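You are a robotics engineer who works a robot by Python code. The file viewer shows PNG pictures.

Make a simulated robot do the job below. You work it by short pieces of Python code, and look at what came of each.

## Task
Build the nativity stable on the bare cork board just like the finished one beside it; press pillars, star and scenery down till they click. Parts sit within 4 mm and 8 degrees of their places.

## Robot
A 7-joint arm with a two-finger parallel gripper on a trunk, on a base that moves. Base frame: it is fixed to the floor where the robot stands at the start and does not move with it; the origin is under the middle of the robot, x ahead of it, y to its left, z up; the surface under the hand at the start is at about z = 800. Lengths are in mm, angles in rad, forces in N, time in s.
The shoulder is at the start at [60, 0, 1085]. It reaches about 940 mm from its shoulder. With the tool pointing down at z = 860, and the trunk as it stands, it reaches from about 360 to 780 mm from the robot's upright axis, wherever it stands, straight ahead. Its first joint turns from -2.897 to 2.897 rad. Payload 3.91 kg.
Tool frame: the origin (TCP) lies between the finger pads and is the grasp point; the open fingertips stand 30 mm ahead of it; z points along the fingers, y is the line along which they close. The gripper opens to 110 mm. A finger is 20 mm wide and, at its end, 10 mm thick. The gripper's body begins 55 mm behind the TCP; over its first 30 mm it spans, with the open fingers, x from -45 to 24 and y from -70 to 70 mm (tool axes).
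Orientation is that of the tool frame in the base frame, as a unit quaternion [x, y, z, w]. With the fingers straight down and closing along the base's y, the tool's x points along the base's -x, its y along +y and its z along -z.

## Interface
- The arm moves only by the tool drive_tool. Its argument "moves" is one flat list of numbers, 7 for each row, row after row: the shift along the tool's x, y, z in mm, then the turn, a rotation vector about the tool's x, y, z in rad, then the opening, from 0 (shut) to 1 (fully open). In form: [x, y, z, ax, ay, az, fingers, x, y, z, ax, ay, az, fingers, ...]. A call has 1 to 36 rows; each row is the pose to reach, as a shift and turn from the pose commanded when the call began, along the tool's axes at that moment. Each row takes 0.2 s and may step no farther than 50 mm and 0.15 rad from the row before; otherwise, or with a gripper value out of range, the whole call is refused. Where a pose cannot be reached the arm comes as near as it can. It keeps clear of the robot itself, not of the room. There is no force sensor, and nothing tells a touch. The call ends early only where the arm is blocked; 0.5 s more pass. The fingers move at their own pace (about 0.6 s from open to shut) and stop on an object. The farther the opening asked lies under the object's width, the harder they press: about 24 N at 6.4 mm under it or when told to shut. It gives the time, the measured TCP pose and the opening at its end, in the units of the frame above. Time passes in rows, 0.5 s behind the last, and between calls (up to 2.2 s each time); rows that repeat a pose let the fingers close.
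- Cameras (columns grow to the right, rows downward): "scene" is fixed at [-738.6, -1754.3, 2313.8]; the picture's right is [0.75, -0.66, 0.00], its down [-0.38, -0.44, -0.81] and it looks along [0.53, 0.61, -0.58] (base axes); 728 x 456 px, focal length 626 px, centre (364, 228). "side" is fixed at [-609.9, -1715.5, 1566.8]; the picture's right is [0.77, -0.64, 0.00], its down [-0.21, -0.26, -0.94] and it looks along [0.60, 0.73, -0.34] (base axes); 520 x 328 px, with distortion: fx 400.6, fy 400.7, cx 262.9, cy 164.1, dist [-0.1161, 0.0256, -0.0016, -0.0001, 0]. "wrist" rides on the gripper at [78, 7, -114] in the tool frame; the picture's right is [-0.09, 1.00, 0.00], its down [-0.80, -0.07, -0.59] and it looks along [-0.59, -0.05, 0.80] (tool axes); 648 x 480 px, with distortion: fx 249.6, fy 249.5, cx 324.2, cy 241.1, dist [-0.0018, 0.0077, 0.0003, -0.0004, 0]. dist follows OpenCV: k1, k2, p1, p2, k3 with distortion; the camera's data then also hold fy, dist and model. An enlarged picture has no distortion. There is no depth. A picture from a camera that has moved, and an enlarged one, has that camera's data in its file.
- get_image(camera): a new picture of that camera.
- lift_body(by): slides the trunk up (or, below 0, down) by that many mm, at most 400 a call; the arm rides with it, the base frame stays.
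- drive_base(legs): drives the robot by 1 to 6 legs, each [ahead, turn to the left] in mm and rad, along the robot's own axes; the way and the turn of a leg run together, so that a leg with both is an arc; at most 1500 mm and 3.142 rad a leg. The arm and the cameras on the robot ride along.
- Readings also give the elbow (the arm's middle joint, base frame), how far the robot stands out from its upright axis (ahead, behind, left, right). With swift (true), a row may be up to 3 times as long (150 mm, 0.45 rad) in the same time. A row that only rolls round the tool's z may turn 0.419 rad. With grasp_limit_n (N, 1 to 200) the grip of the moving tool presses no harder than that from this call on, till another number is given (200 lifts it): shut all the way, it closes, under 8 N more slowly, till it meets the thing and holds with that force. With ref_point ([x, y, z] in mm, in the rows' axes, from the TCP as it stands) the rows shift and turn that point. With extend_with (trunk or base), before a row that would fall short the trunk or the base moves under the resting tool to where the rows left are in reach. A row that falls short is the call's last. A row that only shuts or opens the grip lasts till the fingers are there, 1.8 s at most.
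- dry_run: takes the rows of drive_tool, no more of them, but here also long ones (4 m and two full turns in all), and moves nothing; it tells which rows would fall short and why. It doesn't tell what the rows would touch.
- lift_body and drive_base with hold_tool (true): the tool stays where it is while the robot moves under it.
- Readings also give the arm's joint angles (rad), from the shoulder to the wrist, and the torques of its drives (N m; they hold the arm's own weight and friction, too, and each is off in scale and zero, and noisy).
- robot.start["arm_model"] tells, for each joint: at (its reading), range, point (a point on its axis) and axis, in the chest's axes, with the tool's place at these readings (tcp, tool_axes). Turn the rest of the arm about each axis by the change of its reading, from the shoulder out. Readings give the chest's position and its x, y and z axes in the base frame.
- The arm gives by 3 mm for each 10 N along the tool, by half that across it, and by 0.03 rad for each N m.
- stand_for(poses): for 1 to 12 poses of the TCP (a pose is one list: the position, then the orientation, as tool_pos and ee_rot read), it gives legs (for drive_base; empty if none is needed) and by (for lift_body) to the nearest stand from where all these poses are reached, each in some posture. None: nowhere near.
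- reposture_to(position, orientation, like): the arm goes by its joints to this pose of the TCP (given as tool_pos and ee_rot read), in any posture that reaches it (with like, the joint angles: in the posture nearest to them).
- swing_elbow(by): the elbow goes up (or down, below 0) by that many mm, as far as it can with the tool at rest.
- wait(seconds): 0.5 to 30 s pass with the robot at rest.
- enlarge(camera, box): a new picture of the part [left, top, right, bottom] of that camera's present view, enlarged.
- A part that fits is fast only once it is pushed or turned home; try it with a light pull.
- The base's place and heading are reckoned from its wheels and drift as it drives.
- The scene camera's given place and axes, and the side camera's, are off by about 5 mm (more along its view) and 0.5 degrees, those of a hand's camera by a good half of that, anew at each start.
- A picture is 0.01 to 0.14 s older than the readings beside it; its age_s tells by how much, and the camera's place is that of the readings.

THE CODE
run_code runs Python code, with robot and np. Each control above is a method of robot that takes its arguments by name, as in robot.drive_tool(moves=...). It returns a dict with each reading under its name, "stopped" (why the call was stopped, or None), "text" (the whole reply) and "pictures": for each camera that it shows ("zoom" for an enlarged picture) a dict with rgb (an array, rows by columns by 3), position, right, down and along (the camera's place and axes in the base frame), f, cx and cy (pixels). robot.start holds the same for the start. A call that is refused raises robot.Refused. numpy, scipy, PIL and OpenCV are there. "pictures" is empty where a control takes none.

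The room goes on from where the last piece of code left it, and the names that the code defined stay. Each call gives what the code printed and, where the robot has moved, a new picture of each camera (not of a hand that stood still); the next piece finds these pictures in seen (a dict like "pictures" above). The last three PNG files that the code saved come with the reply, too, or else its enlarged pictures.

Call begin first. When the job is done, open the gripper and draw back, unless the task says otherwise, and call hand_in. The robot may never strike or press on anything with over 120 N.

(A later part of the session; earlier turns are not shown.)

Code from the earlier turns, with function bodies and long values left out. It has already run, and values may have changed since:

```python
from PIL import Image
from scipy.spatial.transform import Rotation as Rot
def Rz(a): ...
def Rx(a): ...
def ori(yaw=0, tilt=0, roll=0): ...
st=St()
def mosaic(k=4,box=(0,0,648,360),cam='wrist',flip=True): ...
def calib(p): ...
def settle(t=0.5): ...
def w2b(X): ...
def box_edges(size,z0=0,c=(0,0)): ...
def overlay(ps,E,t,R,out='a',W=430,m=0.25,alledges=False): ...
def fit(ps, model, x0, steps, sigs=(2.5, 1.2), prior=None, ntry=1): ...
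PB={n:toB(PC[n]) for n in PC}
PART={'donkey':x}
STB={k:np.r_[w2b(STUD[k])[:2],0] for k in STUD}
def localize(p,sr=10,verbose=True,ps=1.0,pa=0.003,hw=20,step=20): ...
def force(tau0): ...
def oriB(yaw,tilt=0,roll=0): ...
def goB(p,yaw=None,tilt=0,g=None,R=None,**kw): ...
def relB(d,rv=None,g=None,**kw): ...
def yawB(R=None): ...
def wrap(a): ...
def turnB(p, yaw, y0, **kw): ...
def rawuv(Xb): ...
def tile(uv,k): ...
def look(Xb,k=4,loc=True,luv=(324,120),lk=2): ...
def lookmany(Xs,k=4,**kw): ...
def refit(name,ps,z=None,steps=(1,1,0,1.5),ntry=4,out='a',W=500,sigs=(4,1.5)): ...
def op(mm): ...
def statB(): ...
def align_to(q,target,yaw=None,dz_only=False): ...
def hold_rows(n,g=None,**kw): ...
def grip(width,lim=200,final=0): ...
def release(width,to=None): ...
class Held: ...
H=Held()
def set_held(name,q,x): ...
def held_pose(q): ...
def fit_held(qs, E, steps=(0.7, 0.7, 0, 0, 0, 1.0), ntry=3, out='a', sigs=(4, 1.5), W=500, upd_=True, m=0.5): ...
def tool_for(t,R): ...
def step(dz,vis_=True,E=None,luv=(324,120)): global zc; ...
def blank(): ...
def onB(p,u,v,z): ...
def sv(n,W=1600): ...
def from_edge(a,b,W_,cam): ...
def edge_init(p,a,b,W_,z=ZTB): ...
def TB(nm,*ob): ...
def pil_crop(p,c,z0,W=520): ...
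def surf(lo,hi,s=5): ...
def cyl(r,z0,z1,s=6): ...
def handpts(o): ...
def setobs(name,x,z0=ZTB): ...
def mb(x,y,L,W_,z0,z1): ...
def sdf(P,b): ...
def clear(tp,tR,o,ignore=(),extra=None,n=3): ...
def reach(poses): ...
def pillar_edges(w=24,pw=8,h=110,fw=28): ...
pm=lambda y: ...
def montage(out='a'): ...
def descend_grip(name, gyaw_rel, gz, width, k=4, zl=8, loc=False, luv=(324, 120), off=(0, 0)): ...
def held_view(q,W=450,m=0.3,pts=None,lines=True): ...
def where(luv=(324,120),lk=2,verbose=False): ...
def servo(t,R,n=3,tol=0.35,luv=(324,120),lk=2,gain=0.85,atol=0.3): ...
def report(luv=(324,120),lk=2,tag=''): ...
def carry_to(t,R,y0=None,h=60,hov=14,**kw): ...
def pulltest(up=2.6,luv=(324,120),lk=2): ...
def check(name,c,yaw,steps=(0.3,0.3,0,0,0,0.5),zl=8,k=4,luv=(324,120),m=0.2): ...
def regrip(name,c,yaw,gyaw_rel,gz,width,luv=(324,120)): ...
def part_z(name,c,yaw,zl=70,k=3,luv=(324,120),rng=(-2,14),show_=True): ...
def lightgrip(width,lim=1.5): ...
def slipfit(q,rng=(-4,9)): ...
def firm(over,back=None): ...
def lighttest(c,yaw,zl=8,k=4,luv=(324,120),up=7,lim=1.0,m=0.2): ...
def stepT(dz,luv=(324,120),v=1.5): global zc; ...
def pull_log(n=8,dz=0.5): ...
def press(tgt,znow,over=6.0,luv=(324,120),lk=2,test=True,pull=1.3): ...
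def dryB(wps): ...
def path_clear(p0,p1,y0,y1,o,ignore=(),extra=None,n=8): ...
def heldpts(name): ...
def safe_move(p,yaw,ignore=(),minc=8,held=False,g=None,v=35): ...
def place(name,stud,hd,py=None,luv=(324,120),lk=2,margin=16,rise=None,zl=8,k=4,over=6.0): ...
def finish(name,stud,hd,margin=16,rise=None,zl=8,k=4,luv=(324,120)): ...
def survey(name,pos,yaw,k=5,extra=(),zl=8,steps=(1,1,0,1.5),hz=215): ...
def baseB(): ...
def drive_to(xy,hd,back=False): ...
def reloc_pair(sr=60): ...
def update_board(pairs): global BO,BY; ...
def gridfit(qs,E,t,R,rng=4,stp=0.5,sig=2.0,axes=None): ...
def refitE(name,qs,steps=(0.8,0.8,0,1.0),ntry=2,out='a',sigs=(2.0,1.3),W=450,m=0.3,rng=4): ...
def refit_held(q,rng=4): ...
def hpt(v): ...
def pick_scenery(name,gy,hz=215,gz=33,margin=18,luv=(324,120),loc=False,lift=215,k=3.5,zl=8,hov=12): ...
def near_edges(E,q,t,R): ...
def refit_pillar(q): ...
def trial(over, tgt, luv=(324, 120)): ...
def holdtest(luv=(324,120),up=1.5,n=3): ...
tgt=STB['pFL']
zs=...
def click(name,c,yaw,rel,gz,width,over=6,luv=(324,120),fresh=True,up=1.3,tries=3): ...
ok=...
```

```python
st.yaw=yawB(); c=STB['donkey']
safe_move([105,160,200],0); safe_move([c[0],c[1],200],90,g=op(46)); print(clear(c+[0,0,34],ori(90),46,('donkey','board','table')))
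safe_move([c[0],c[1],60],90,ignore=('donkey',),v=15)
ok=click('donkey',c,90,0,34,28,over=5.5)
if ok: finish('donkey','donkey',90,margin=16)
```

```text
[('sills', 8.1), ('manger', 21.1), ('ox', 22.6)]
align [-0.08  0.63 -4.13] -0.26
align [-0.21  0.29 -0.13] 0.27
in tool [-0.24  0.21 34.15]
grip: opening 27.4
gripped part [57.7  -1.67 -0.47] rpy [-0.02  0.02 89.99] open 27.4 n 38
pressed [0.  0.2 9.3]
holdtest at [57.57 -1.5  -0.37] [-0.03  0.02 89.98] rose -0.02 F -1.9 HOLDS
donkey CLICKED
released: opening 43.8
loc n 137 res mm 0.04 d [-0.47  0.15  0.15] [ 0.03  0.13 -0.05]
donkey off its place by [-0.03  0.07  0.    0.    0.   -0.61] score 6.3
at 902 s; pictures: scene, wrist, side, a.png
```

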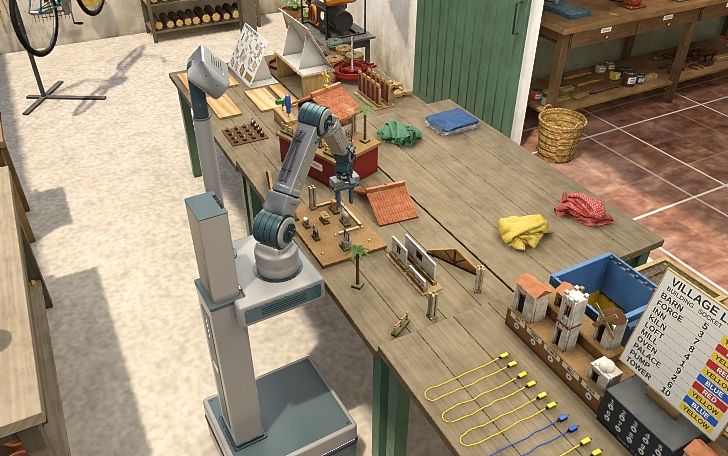

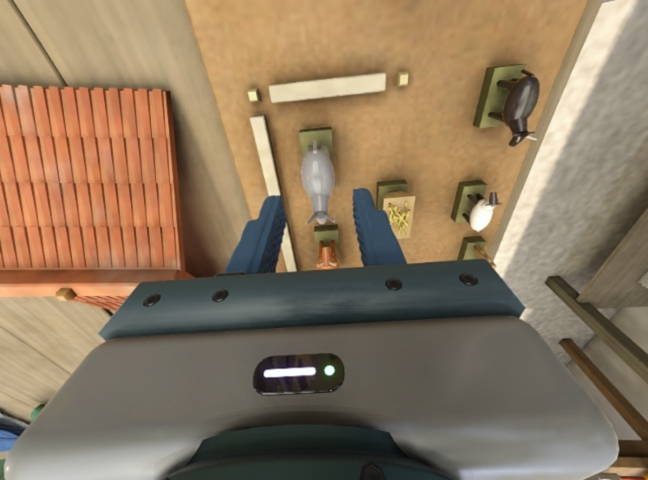

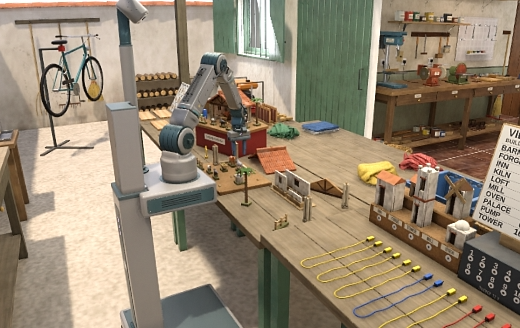

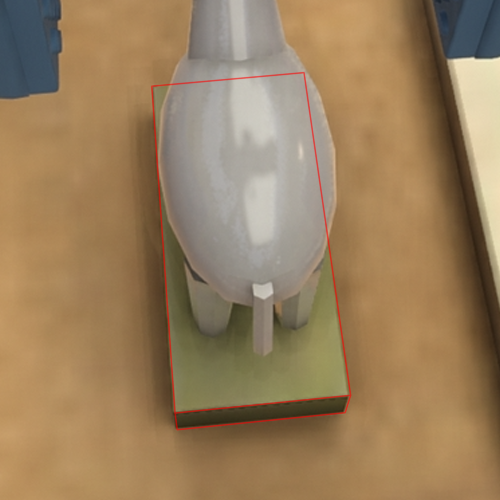

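```python
st.yaw=yawB(); safe_move([58,-2,240],90); safe_move([60,-350,250],50)
pick_scenery('fence1',28,hz=250,margin=20,k=2.5,lift=240)
```

```text
fence1 fit [ -39.79 -615.47  -17.8    27.89] moved [-2.23  0.2   0.    0.  ] score 6.9
align [ -2.   -0.1 -65.9] -0.23
fence1 fit [ -38.91 -615.86  -17.8    27.89] moved [-1.35 -0.19  0.    0.  ] score 6.5
align [ 0.4 -0.3 -0.7] -0.18
grip: opening 19.2
fence1 fit [ -39.64 -614.92  -17.8    27.54] moved [-0.73  0.95  0.    0.  ] score 6.4
in tool [-0.07 -0.05 33.07]
slip -1.4
TCP_b [ -37.6 -617.1  239.9] cmd [ -39.1 -616.2  240. ] rot err [ 0.23  0.03 -0.17] open 19.2 q [ 0.45  0.35 -0.42  2.03  0.19  0.81 -1.42]
at 923 s; pictures: scene, wrist, side, a.png
```

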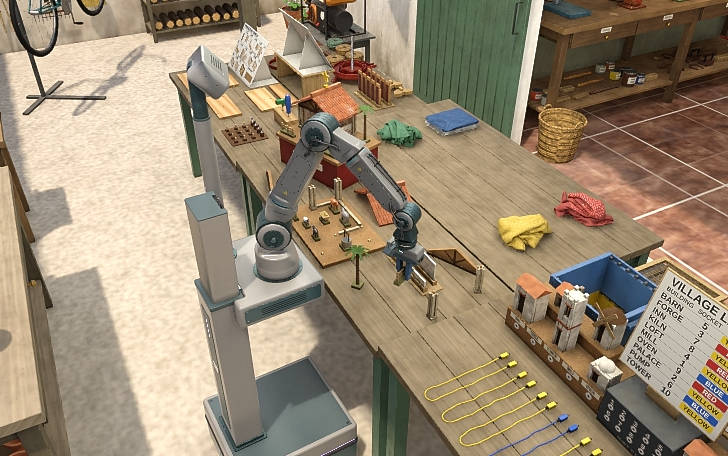

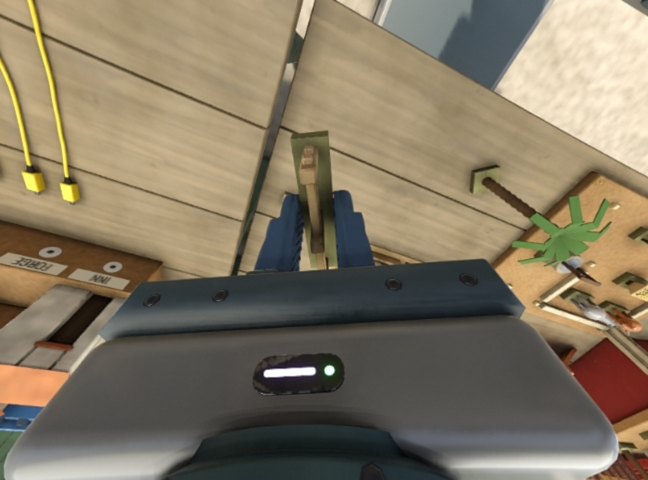

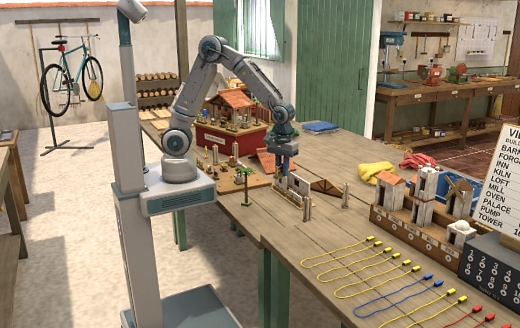

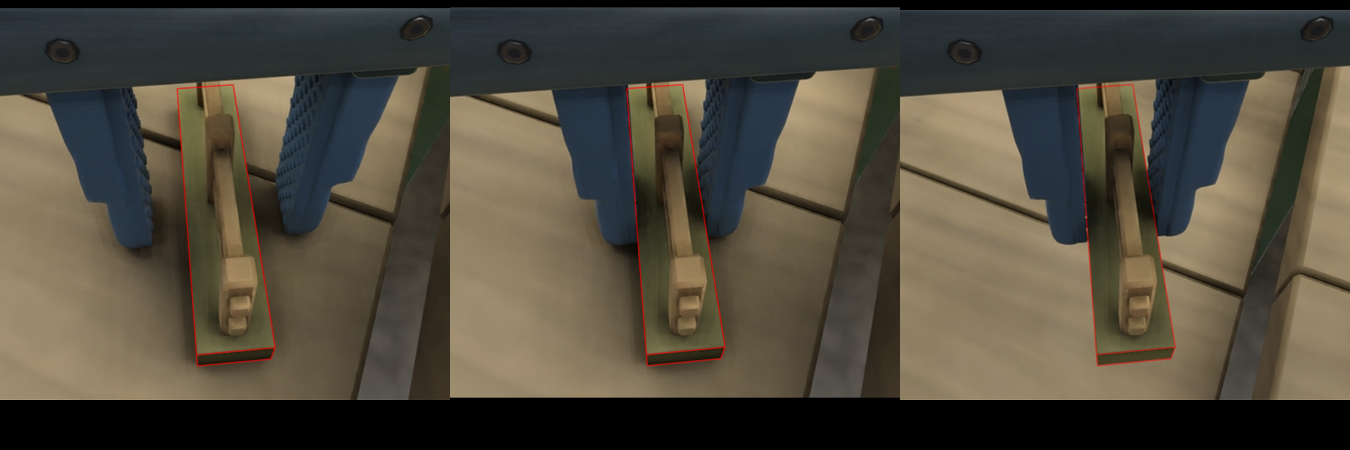

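```python
def place(name,stud,hd,py=None,luv=(324,120),lk=2,margin=16,rise=None,zl=8,k=4,over=6.0,up=1.3,always_fresh=False):
    tgt=STB[stud]; R=Rz(hd); tp,tR=tool_for(tgt,R); ty=yawB(tR); py=ty if py is None else py; ty=py+wrap(ty-py); rel=round(wrap(ty-hd)/90)*90
    z=w2b(st.cp)[2]
    safe_move([tp[0],tp[1],z],ty,held=True)
    print('clear',clear(tp,tR,H.w+margin,('board','table')))
    safe_move([tp[0],tp[1],tp[2]+45],ty,held=True,v=25,minc=5)
    tp,tR=tool_for(tgt+[0,0,15],R); goB(tp,R=tR,v=10)
    tt,RR=servo(tgt+[0,0,13],R,luv=luv,lk=lk,n=2,tol=0.45,atol=0.3)
    if np.abs(tt-tgt)[:2].max()>1.3: print('POOR ALIGN'); return False
    relB([0,0,4.5-tt[2]],v=2); t,R_=report(luv,lk,'engaged'); e=tgt-t
    if t[2]>6.8 or np.abs(e[:2]).max()>2.2: print('NOT ENGAGED'); return False
    tau=st.tau.copy(); relB([e[0]*0.6,e[1]*0.6,-t[2]-over],v=1.5); t,R_=report(luv,lk,'pressed'); print('   F',force(tau).round(1))
    if abs(t[2])>1.3: print('NOT SEATED'); relB([0,0,over-2],v=1); return False
    relB([0,0,over+t[2]-1.5],v=1); settle()
    ok=False
    if not always_fresh:
        relB([0,0,1.5],v=0.5); ok=holdtest(luv,up=up)
        relB([0,0,-0.7 if ok else -2],v=1)
    if not ok: ok=click(name,tgt,hd,rel,H.t[2],H.w,over=over,luv=luv,up=up)
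    if ok: finish(name,stud,hd,margin,rise,zl,k,luv)
    st.yaw=ty+wrap(yawB()-ty)
    return ok
safe_move([30,-450,250],0,held=True); safe_move([0,-220,250],-60,held=True)
print(place('fence1','fenceR',-90,py=-90,over=4.3,k=2.6,up=1.1))
```

```text
clear [('well', 26.1), ('goat', 56.8), ('sills', 103.0)]
  n 65 error [ 0.37  0.14 -2.22] [-0.15 -0.01  0.1 ]
  n 62 error [-0.28 -0.25 -0.26] [-0.11 -0.08  0.08]
engaged part [-111.65 -145.04    4.56] rpy [ -0.14   0.09 -90.1 ] open 19.2 n 54
pressed part [-111.83 -144.85    0.09] rpy [ -0.13   0.1  -90.1 ] open 19.2 n 53
   F [-0.  -0.3 11.6]
holdtest at [-111.81 -144.87    0.05] [ -0.17   0.12 -90.07] rose 0.05 F -3.5 HOLDS
released: opening 36.4
loc n 84 res mm 0.03 d [-1.39 -0.39  0.68] [0.   0.02 0.01]
fence1 off its place by [ 0.11  0.11  0.    0.    0.   -0.07] score 6.0
True
at 947 s; pictures: scene, wrist, side, a.png
```

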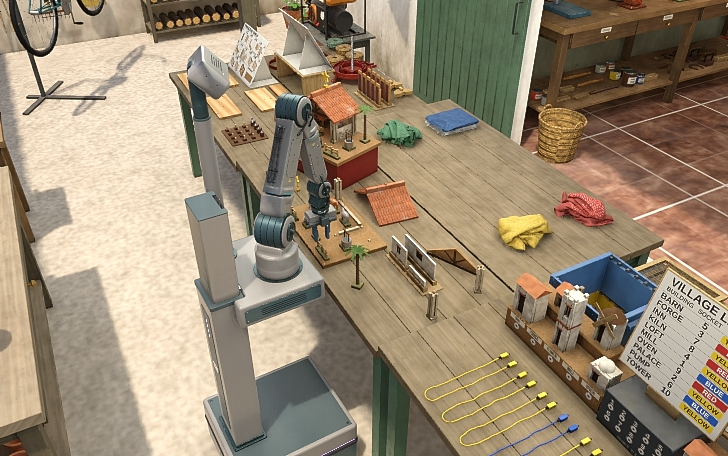

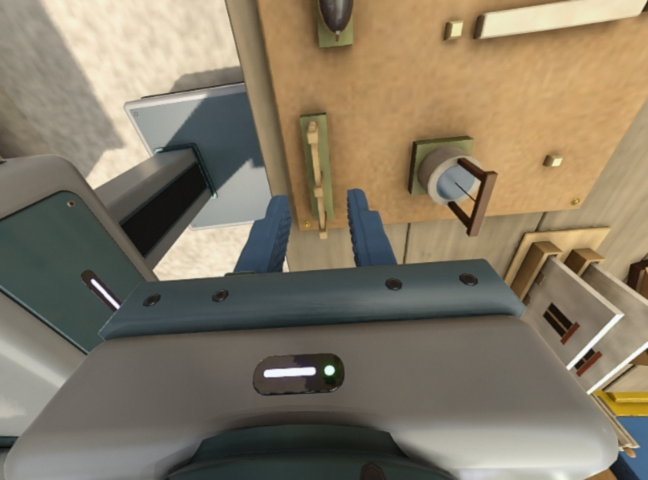

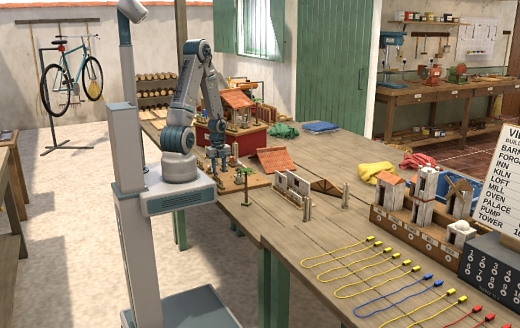

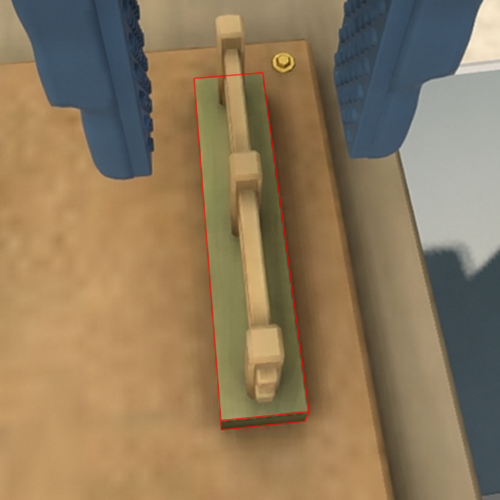

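```python
safe_move([-105,-145,240],-90); safe_move([40,-300,260],-40)
pick_scenery('P3',3.6,hz=250,gz=95,margin=24,lift=290,k=3,zl=60,hov=15)
q=look(hpt([0,0,35]),k=3.5,loc=False); refit_pillar(q); st.ims=[held_view(q,600,0.05)]; montage('b')
```

```text
P3 fit [  83.15 -617.31  -17.8     3.64] moved [-1.78  0.59  0.    0.  ] score 12.7
align [ -2.6  -0.7 -72.1] 0.07
P3 fit [  83.72 -617.96  -17.8     3.64] moved [-1.21 -0.06  0.    0.  ] score 13.3
align [-0.1  0.6 -1.9] 0.05
grip: opening 23.9
P3 fit [  83.74 -618.99  -17.8     3.53] moved [ 0.01 -1.03  0.    0.  ] score 13.8
in tool [-0.25 -0.06 94.79]
slip 0.0
TCP_b [  81.8 -617.6  290.9] cmd [  82.2 -618.   290. ] rot err [ 0.02  0.23 -0.18] open 23.9 q [ 0.33  0.49 -0.43  1.63  0.22  1.07 -0.84]
held now [-0.25  0.   94.64]
at 967 s; pictures: scene, wrist, side, a.png, b.png
```

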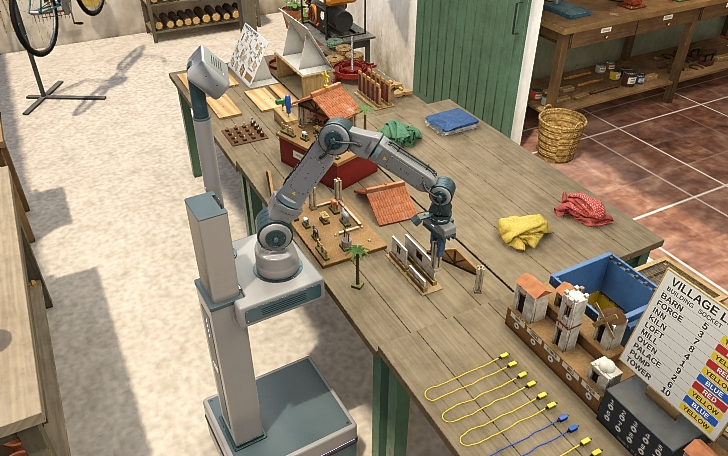

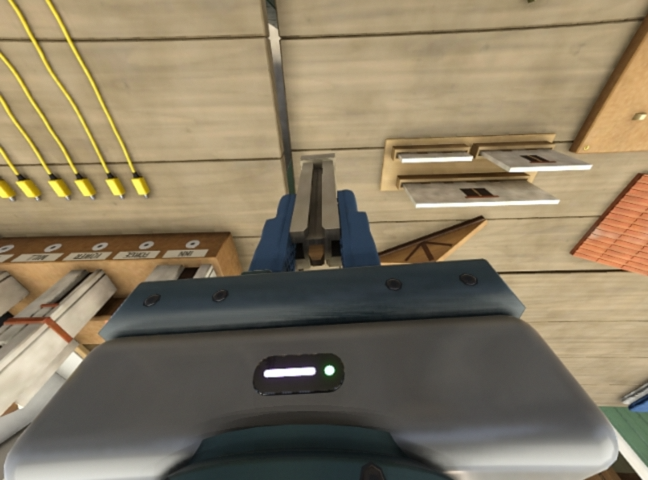

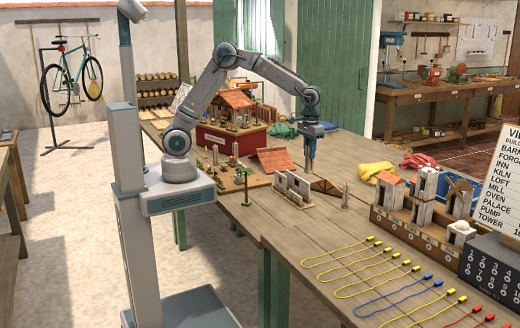

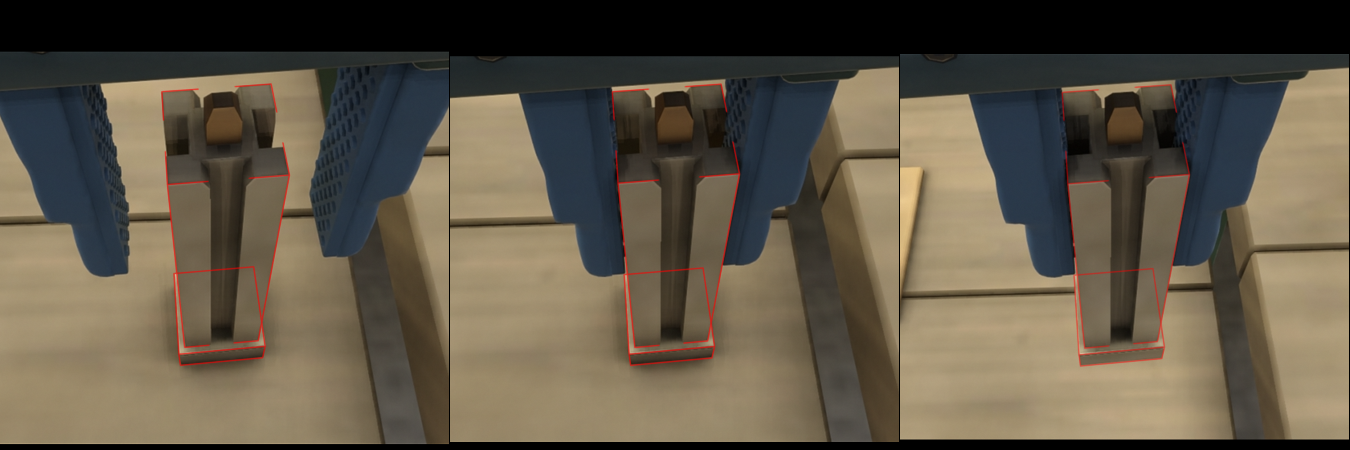

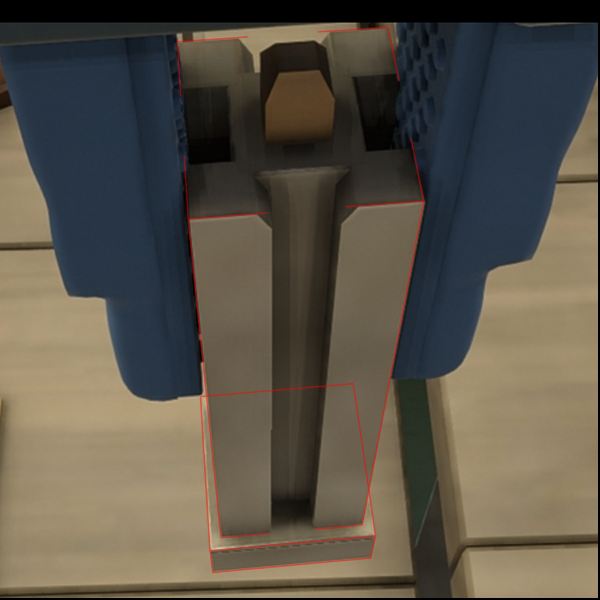

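```python
safe_move([100,-300,290],0,held=True)
print(place('P3','pBR',0,py=0,over=6,k=3,zl=70,margin=20,rise=75,always_fresh=True))
```

```text
clear [('donkey', 19.4), ('sills', 52.6), ('roof', 75.6)]
  n 118 error [-0.54 -0.42 -2.37] [-0.07  0.11 -0.1 ]
  n 115 error [0.05 0.15 0.57] [ 0.18 -0.05  0.21]
engaged part [105.02 -60.44   4.17] rpy [-0.18  0.   -0.21] open 23.9 n 106
pressed part [104.98 -59.75  -0.33] rpy [-0.1  -0.   -0.21] open 23.9 n 101
   F [1.9 0.9 8.5]
released: opening 34.1
align [ 0.15 -0.   -2.51] 0.21
align [ 0.14 -0.19  0.09] -0.3
in tool [-0.38  0.   94.64]
grip: opening 23.5
gripped part [104.93 -59.8   -0.24] rpy [-0.02  0.03 -0.06] open 23.5 n 101
pressed [1.6 1.6 9.2]
holdtest at [104.92 -59.77  -0.2 ] [ 0.    0.07 -0.07] rose 1.26 F 0.8 LOOSE
released: opening 33.9
align [ 0.06  0.08 -2.7 ] -0.25
align [ 0.12 -0.02 -0.07] 0.25
in tool [-0.23  0.03 94.77]
grip: opening 23.7
gripped part [104.81 -59.75  -0.24] rpy [-0.05  0.03  0.01] open 23.7 n 102
pressed [1.6 1.4 9.4]
holdtest at [104.83 -59.74  -0.25] [0.02 0.01 0.03] rose -0.03 F -1.3 HOLDS
P3 CLICKED
released: opening 43.4
loc n 158 res mm 0.03 d [ 0.64  0.06 -0.09] [-0.06  0.12 -0.12]
P3 off its place by [ 0.11  0.12  0.    0.    0.   -0.07] score 13.2
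True
at 1024 s; pictures: scene, wrist, side, a.png
```

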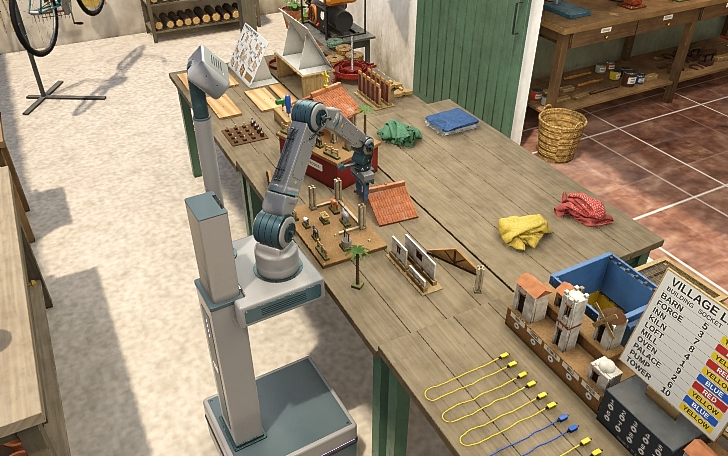

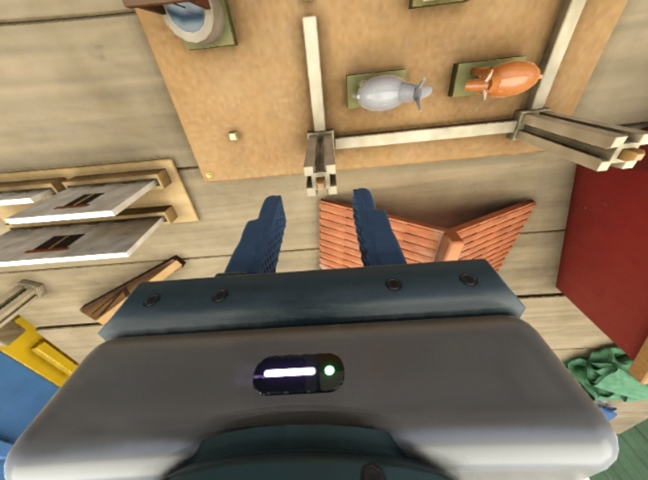

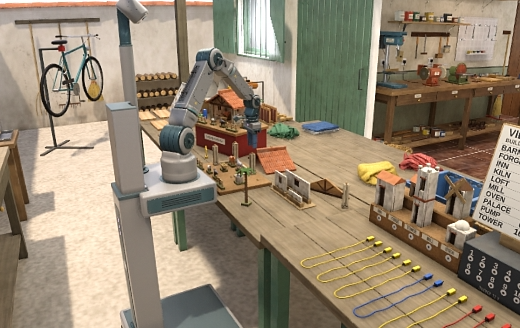

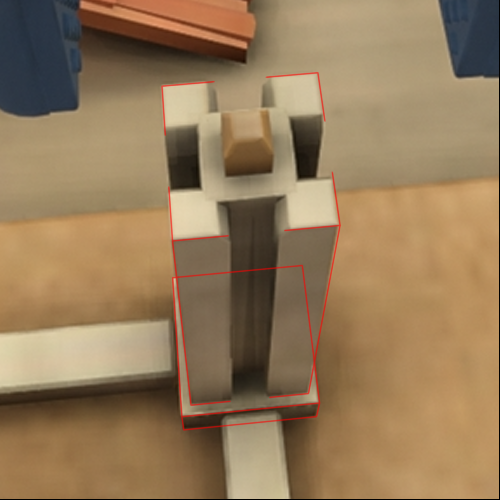

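```python
safe_move([105,-60,240],0)
q=survey('P4',[270,-540,235],-60,k=4,zl=55,steps=(1,1,0,2),hz=235)
import shutil; shutil.copy('a.png','c.png')
pick_scenery('P4',round(PART['P4'][3],1),hz=225,gz=95,margin=24,lift=240,k=3,zl=60,hov=15)
q=look(hpt([0,0,35]),k=3.5,loc=False); refit_pillar(q); st.ims=[held_view(q,600,0.05)]; montage('b')
```

```text
P4 fit [ 301.   -580.35  -17.8   -20.48] moved [-3.92 -3.48  0.   -1.76] score 10.2
P4 fit [ 304.36 -577.65  -17.8   -20.48] moved [3.36 2.7  0.   0.  ] score 8.2
align [  2.    3.4 -71.1] 0.22
P4 fit [ 304.74 -577.58  -17.8   -20.48] moved [3.74 2.77 0.   0.  ] score 7.7
align [ 0.7  0.1 -0.8] -0.31
grip: opening 24.1
P4 fit [ 309.13 -579.34  -17.8   -20.75] moved [ 4.39 -1.76  0.    0.  ] score 11.0
in tool [-5.02  0.15 95.93]
slip 0.2
TCP_b [ 305.1 -577.6  240. ] cmd [ 303.7 -576.9  240. ] rot err [-0.04  0.25 -0.05] open 24.1 q [ 0.31  1.09 -0.34  0.66  0.3   1.43 -0.12]
held now [-5.77  0.   97.28]
at 1043 s; pictures: scene, wrist, side, c.png, a.png, b.png
```

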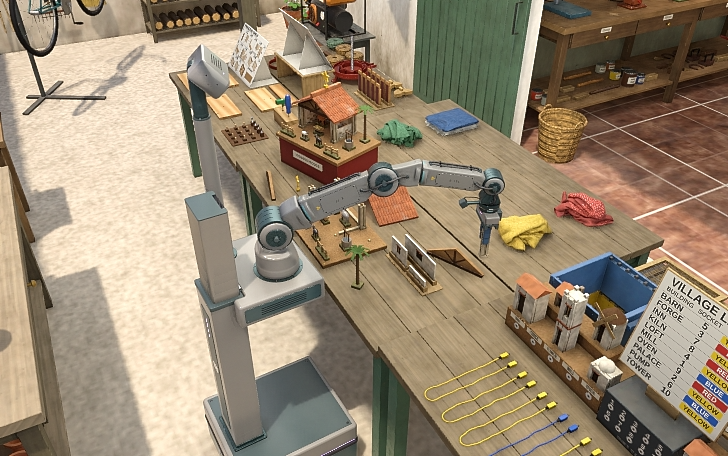

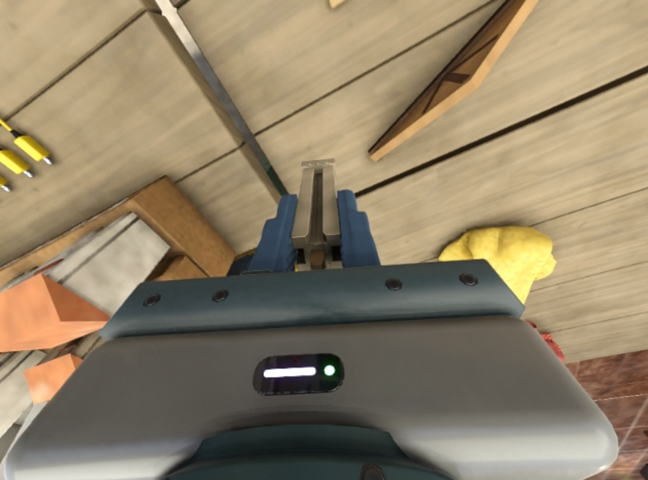

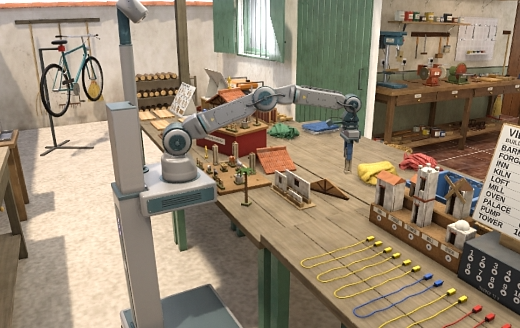

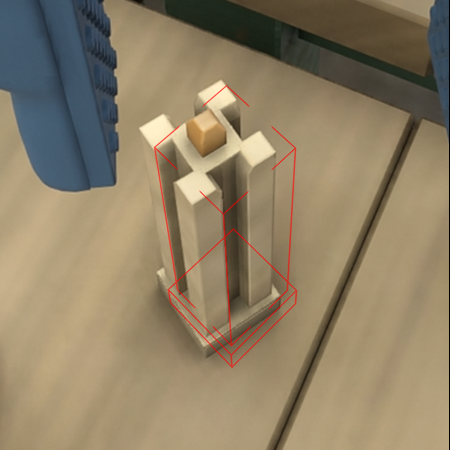

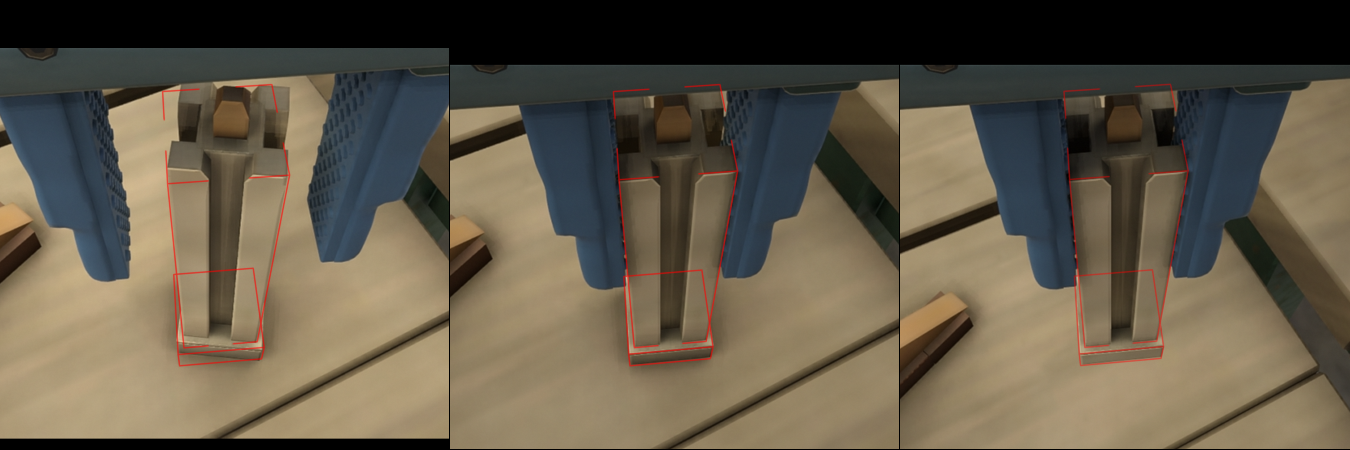

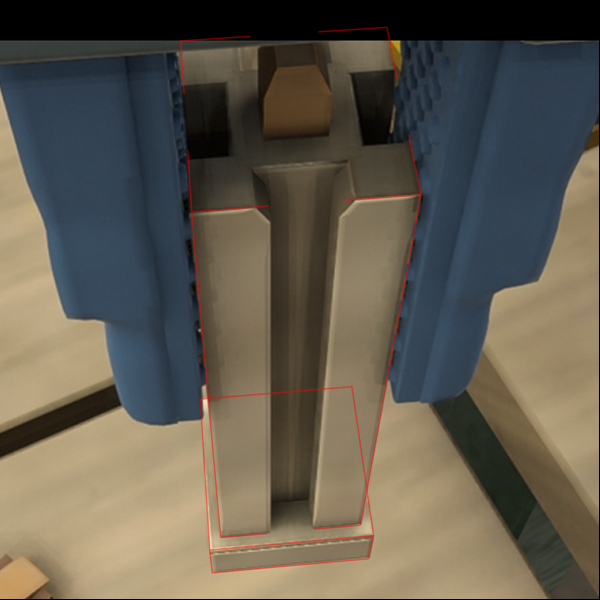

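```python
safe_move([200,-400,290],-10,held=True)
c=np.array([48.,-135,0]); tp,tR=tool_for(c,Rz(0)); print(clear(tp,tR,44,('board','table')))
safe_move([tp[0],tp[1],290],0,held=True); safe_move([tp[0],tp[1],tp[2]+25],0,held=True,v=20)
tt,RR=servo(c+[0,0,6],Rz(0),n=1); relB([0,0,-tt[2]-2.5],v=1.5); report(); release(24,40); relB([0,0,25],v=10); settle()
PART['P4'][:4]=[*c[:2],0,0]; q=look(c+[0,0,70],k=3); PART['P4']=refitE('P4',[q],steps=(1,1,0,1.5),ntry=4,out=None,m=0.1); montage()
c=PART['P4'][:3].copy(); yw=PART['P4'][3]
for i in range(3):
    regrip('P4',c,yw,0,95,24); holdtest(up=1.3)
    tau=st.tau.copy(); relB([0,0,-6],v=1.5); settle(); print('pressed',force(tau).round(1)); relB([0,0,4.5],v=1); settle(); relB([0,0,1.5],v=0.5); holdtest(up=1.3)
    relB([0,0,-1],v=1); release(24,34)
```

```text
[('well', 20.4), ('P3', 38.7), ('donkey', 52.3)]
  n 111 error [ -1.59   1.1  -18.68] [-0.08  0.21  0.01]
  n 91 error [ 1.07 -0.18 -0.41] [-0.12  0.25  0.  ]
 part [  46.92 -134.46   -1.67] rpy [ 0.08 -0.14  0.02] open 24.1 n 88
released: opening 40.1
loc n 101 res mm 0.04 d [-0.22 -0.65 -0.48] [-0.   -0.05 -0.07]
P4 fit [  46.26 -134.2     0.      0.04] moved [-1.74  0.8   0.    0.04] score 12.9
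align [-0.07  0.34 -3.19] -0.01
align [-0.11  0.09 -0.19] -0.01
in tool [-0.03  0.37 95.18]
grip: opening 23.9
gripped part [  46.31 -133.78   -0.24] rpy [-0.09  0.04  0.03] open 23.9 n 80
holdtest at [  46.31 -133.77   -0.27] [-0.08  0.04  0.03] rose 1.42 F -0.3 LOOSE
pressed [ 0.1 -1.4 10.8]
holdtest at [  46.28 -133.56   -0.23] [-0.09  0.05  0.03] rose 1.45 F -1.2 LOOSE
released: opening 33.7
align [ 0.55 -0.57 -2.45] 0.01
align [ 0.13  0.71 -0.32] 0.01
in tool [ 0.06 -0.04 95.2 ]
grip: opening 23.3
gripped part [  46.06 -134.36   -0.02] rpy [-0.   -0.05  0.03] open 23.3 n 79
holdtest at [  46.07 -134.35   -0.03] [-0.01 -0.04  0.03] rose 1.45 F -0.6 LOOSE
pressed [-0.1 -1.9 11.2]
holdtest at [  45.85 -134.53   -0.01] [ 0.01 -0.06  0.02] rose 1.49 F -0.8 LOOSE
released: opening 33.8
align [ 0.45 -0.53 -3.59] -0.02
align [-0.32 -0.35  0.22] -0.01
in tool [-0.11 -0.21 94.77]
grip: opening 23.6
gripped part [  46.   -134.21   -0.13] rpy [-0.09 -0.03 -0.01] open 23.6 n 79
holdtest at [  46.   -134.19   -0.12] [-0.09 -0.05 -0.  ] rose 1.45 F -0.5 LOOSE
pressed [ 0.8 -0.4 10.4]
holdtest at [  46.23 -134.42   -0.16] [-0.09 -0.02 -0.01] rose 0.77 F -0.8 LOOSE
released: opening 33.7
at 1122 s; pictures: scene, wrist, side, a.png
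```

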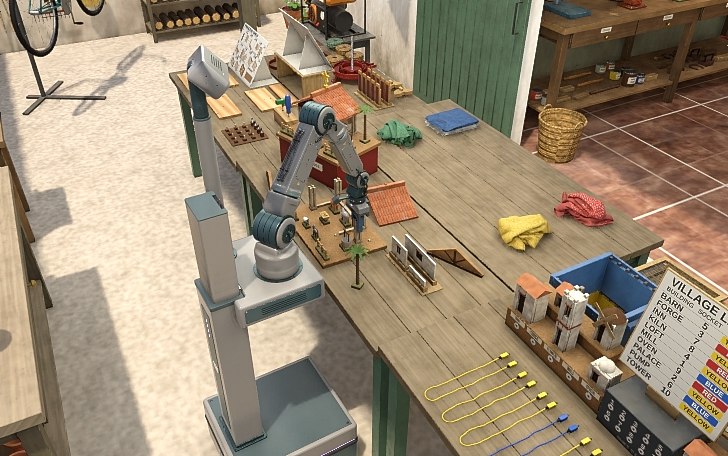

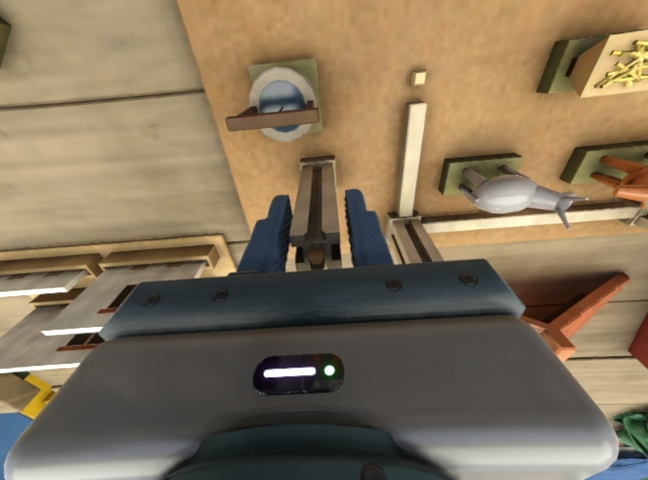

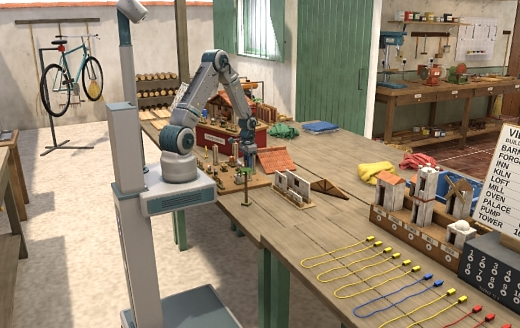

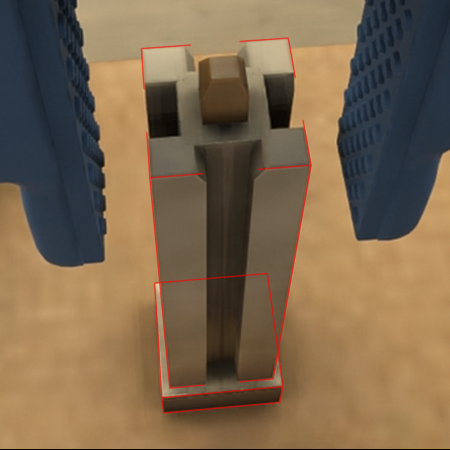

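```python
regrip('P4',c,yw,0,95,24); relB([0,0,10],v=4); relB([0,0,85],v=20); st.yaw=yawB(); settle()
q=look(hpt([0,0,35]),k=3.5,loc=False); refit_pillar(q); st.ims=[held_view(q,500,0.05)]
print(place('P4','pFR',0,py=0,over=5,k=3,zl=70,margin=20,rise=75))
```

```text
align [-0.22 -0.14 -3.35] -0.0
align [-0.65  0.92 -0.68] 0.01
in tool [-0.23 -0.44 94.98]
grip: opening 23.7
gripped part [  46.32 -134.04   -0.18] rpy [-0.15  0.01  0.02] open 23.7 n 79
held now [-0.68  0.   94.98]
clear [('well', 30.0), ('donkey', 45.6), ('sills', 55.4)]
  n 162 error [-1.12  0.27 -1.65] [ 0.21 -0.04 -0.  ]
  n 152 error [ 0.3  -0.18  0.38] [-0.24  0.16 -0.  ]
engaged part [-15.56 -59.56   4.86] rpy [ 0.2  -0.21 -0.  ] open 23.7 n 144
pressed part [-14.9  -59.5    0.14] rpy [-0.03 -0.13 -0.03] open 23.7 n 138
   F [2.4 3.1 8.6]
holdtest at [-14.89 -59.52   0.11] [-0.01 -0.13 -0.04] rose 0.05 F -1.8 HOLDS
released: opening 43.6
loc n 258 res mm 0.05 d [-0.74  0.32 -0.52] [-0.07 -0.01 -0.07]
P4 off its place by [-0.1   0.05  0.    0.    0.    0.1 ] score 13.4
True
at 1152 s; pictures: scene, wrist, side, a.png
```

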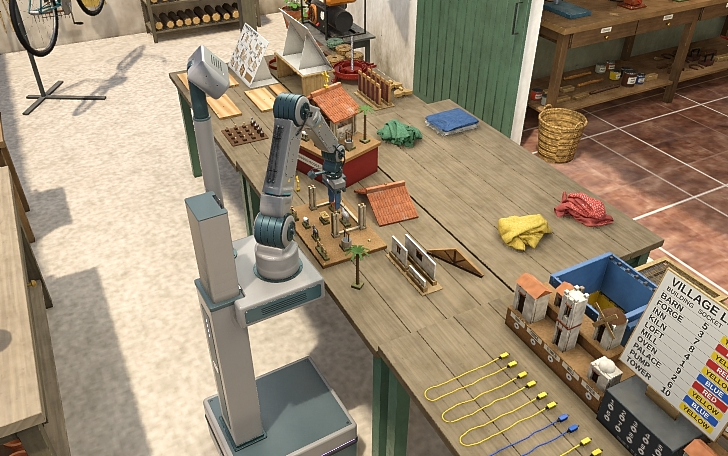

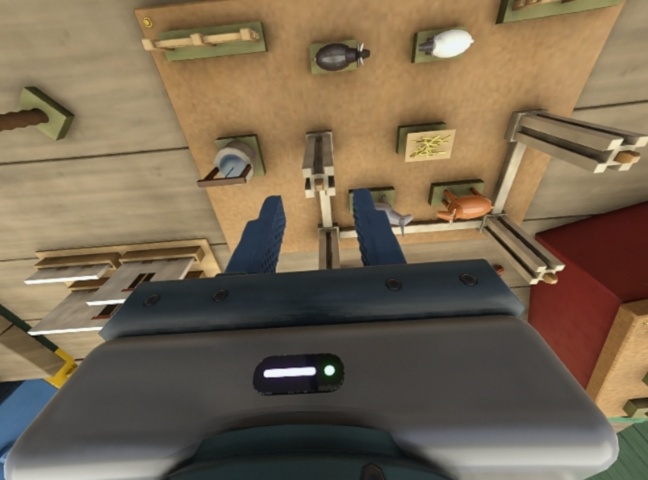

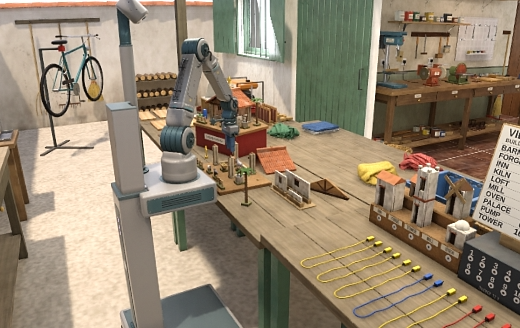

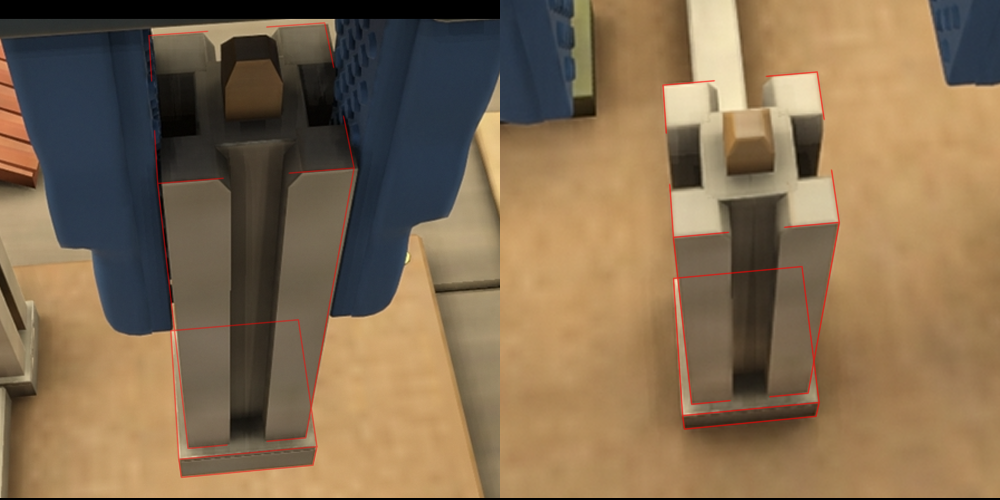

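```python
safe_move([-15,-60,240],0); safe_move([130,-370,235],0,g=op(100)); settle()
PB['wa']=localize(calib(mosaic(3,(108,0,648,240))))
safe_move([190,-370,225],-75); settle(); PB['wb']=localize(calib(mosaic(3,(108,0,540,240))))
safe_move([120,-400,225],75); settle(); PB['wc']=localize(calib(mosaic(3,(108,0,540,240))))
def wall_top(L,T,Hh):
    E=box_edges((L,T,Hh)); keep=[]
    for e in E:
        if e[0][2]<1 and e[1][2]<1: continue
        e=e.copy()
        if e[0][2]<1: e[0][2]=26
        keep.append(e)
    return np.array(keep)
ZR=-14.8
wm=lambda y:(wall_top(y[4],y[5],y[6]),np.array(y[:3]),Rz(y[3])@Rx(y[7]))
ims=[]; WF={}
for k,(a,b,L,Hh) in dict(wallB=(180.5,-380,204,96),wallL=(130,-315,104,96),wallR=(129.5,-444,104,46)).items():
    ps=[PB[n] for n in('wa','wb','wc')]; y0=np.array([a,b,ZR,90,L,6,Hh,0.]); y0[:3]+=gridfit(ps,*wm(y0),rng=4)
    y,s_=fit(ps,wm,y0,[0.5,0.5,0,0.3,0.7,0.3,0.7,0.5],ntry=3,sigs=(2,1.2)); print(k,y.round(2),round(s_,1)); WF[k]=y
    ims.append(overlay(ps,*wm(y),out=None,W=500,m=0.05))
Image.fromarray(np.vstack(ims)).save('a.png')
```

```text
loc n 100 res mm 0.03 d [-0.48  0.2  -1.03] [ 0.09 -0.08  0.06]
localize: few matches 0
loc n 42 res mm 0.03 d [-0.9   0.73 -0.8 ] [ 0.07 -0.01 -0.02]
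wallB [ 179.   -379.2   -14.8    90.03  204.76    6.27   94.11    1.37] 19.9
wallL [ 129.74 -313.98  -14.8    89.93  105.24    6.27   94.9     0.49] 23.8
wallR [ 134.73 -444.39  -14.8    89.83  105.31    6.15   44.84   -5.21] 20.9
at 1164 s; pictures: scene, wrist, side, a.png
```

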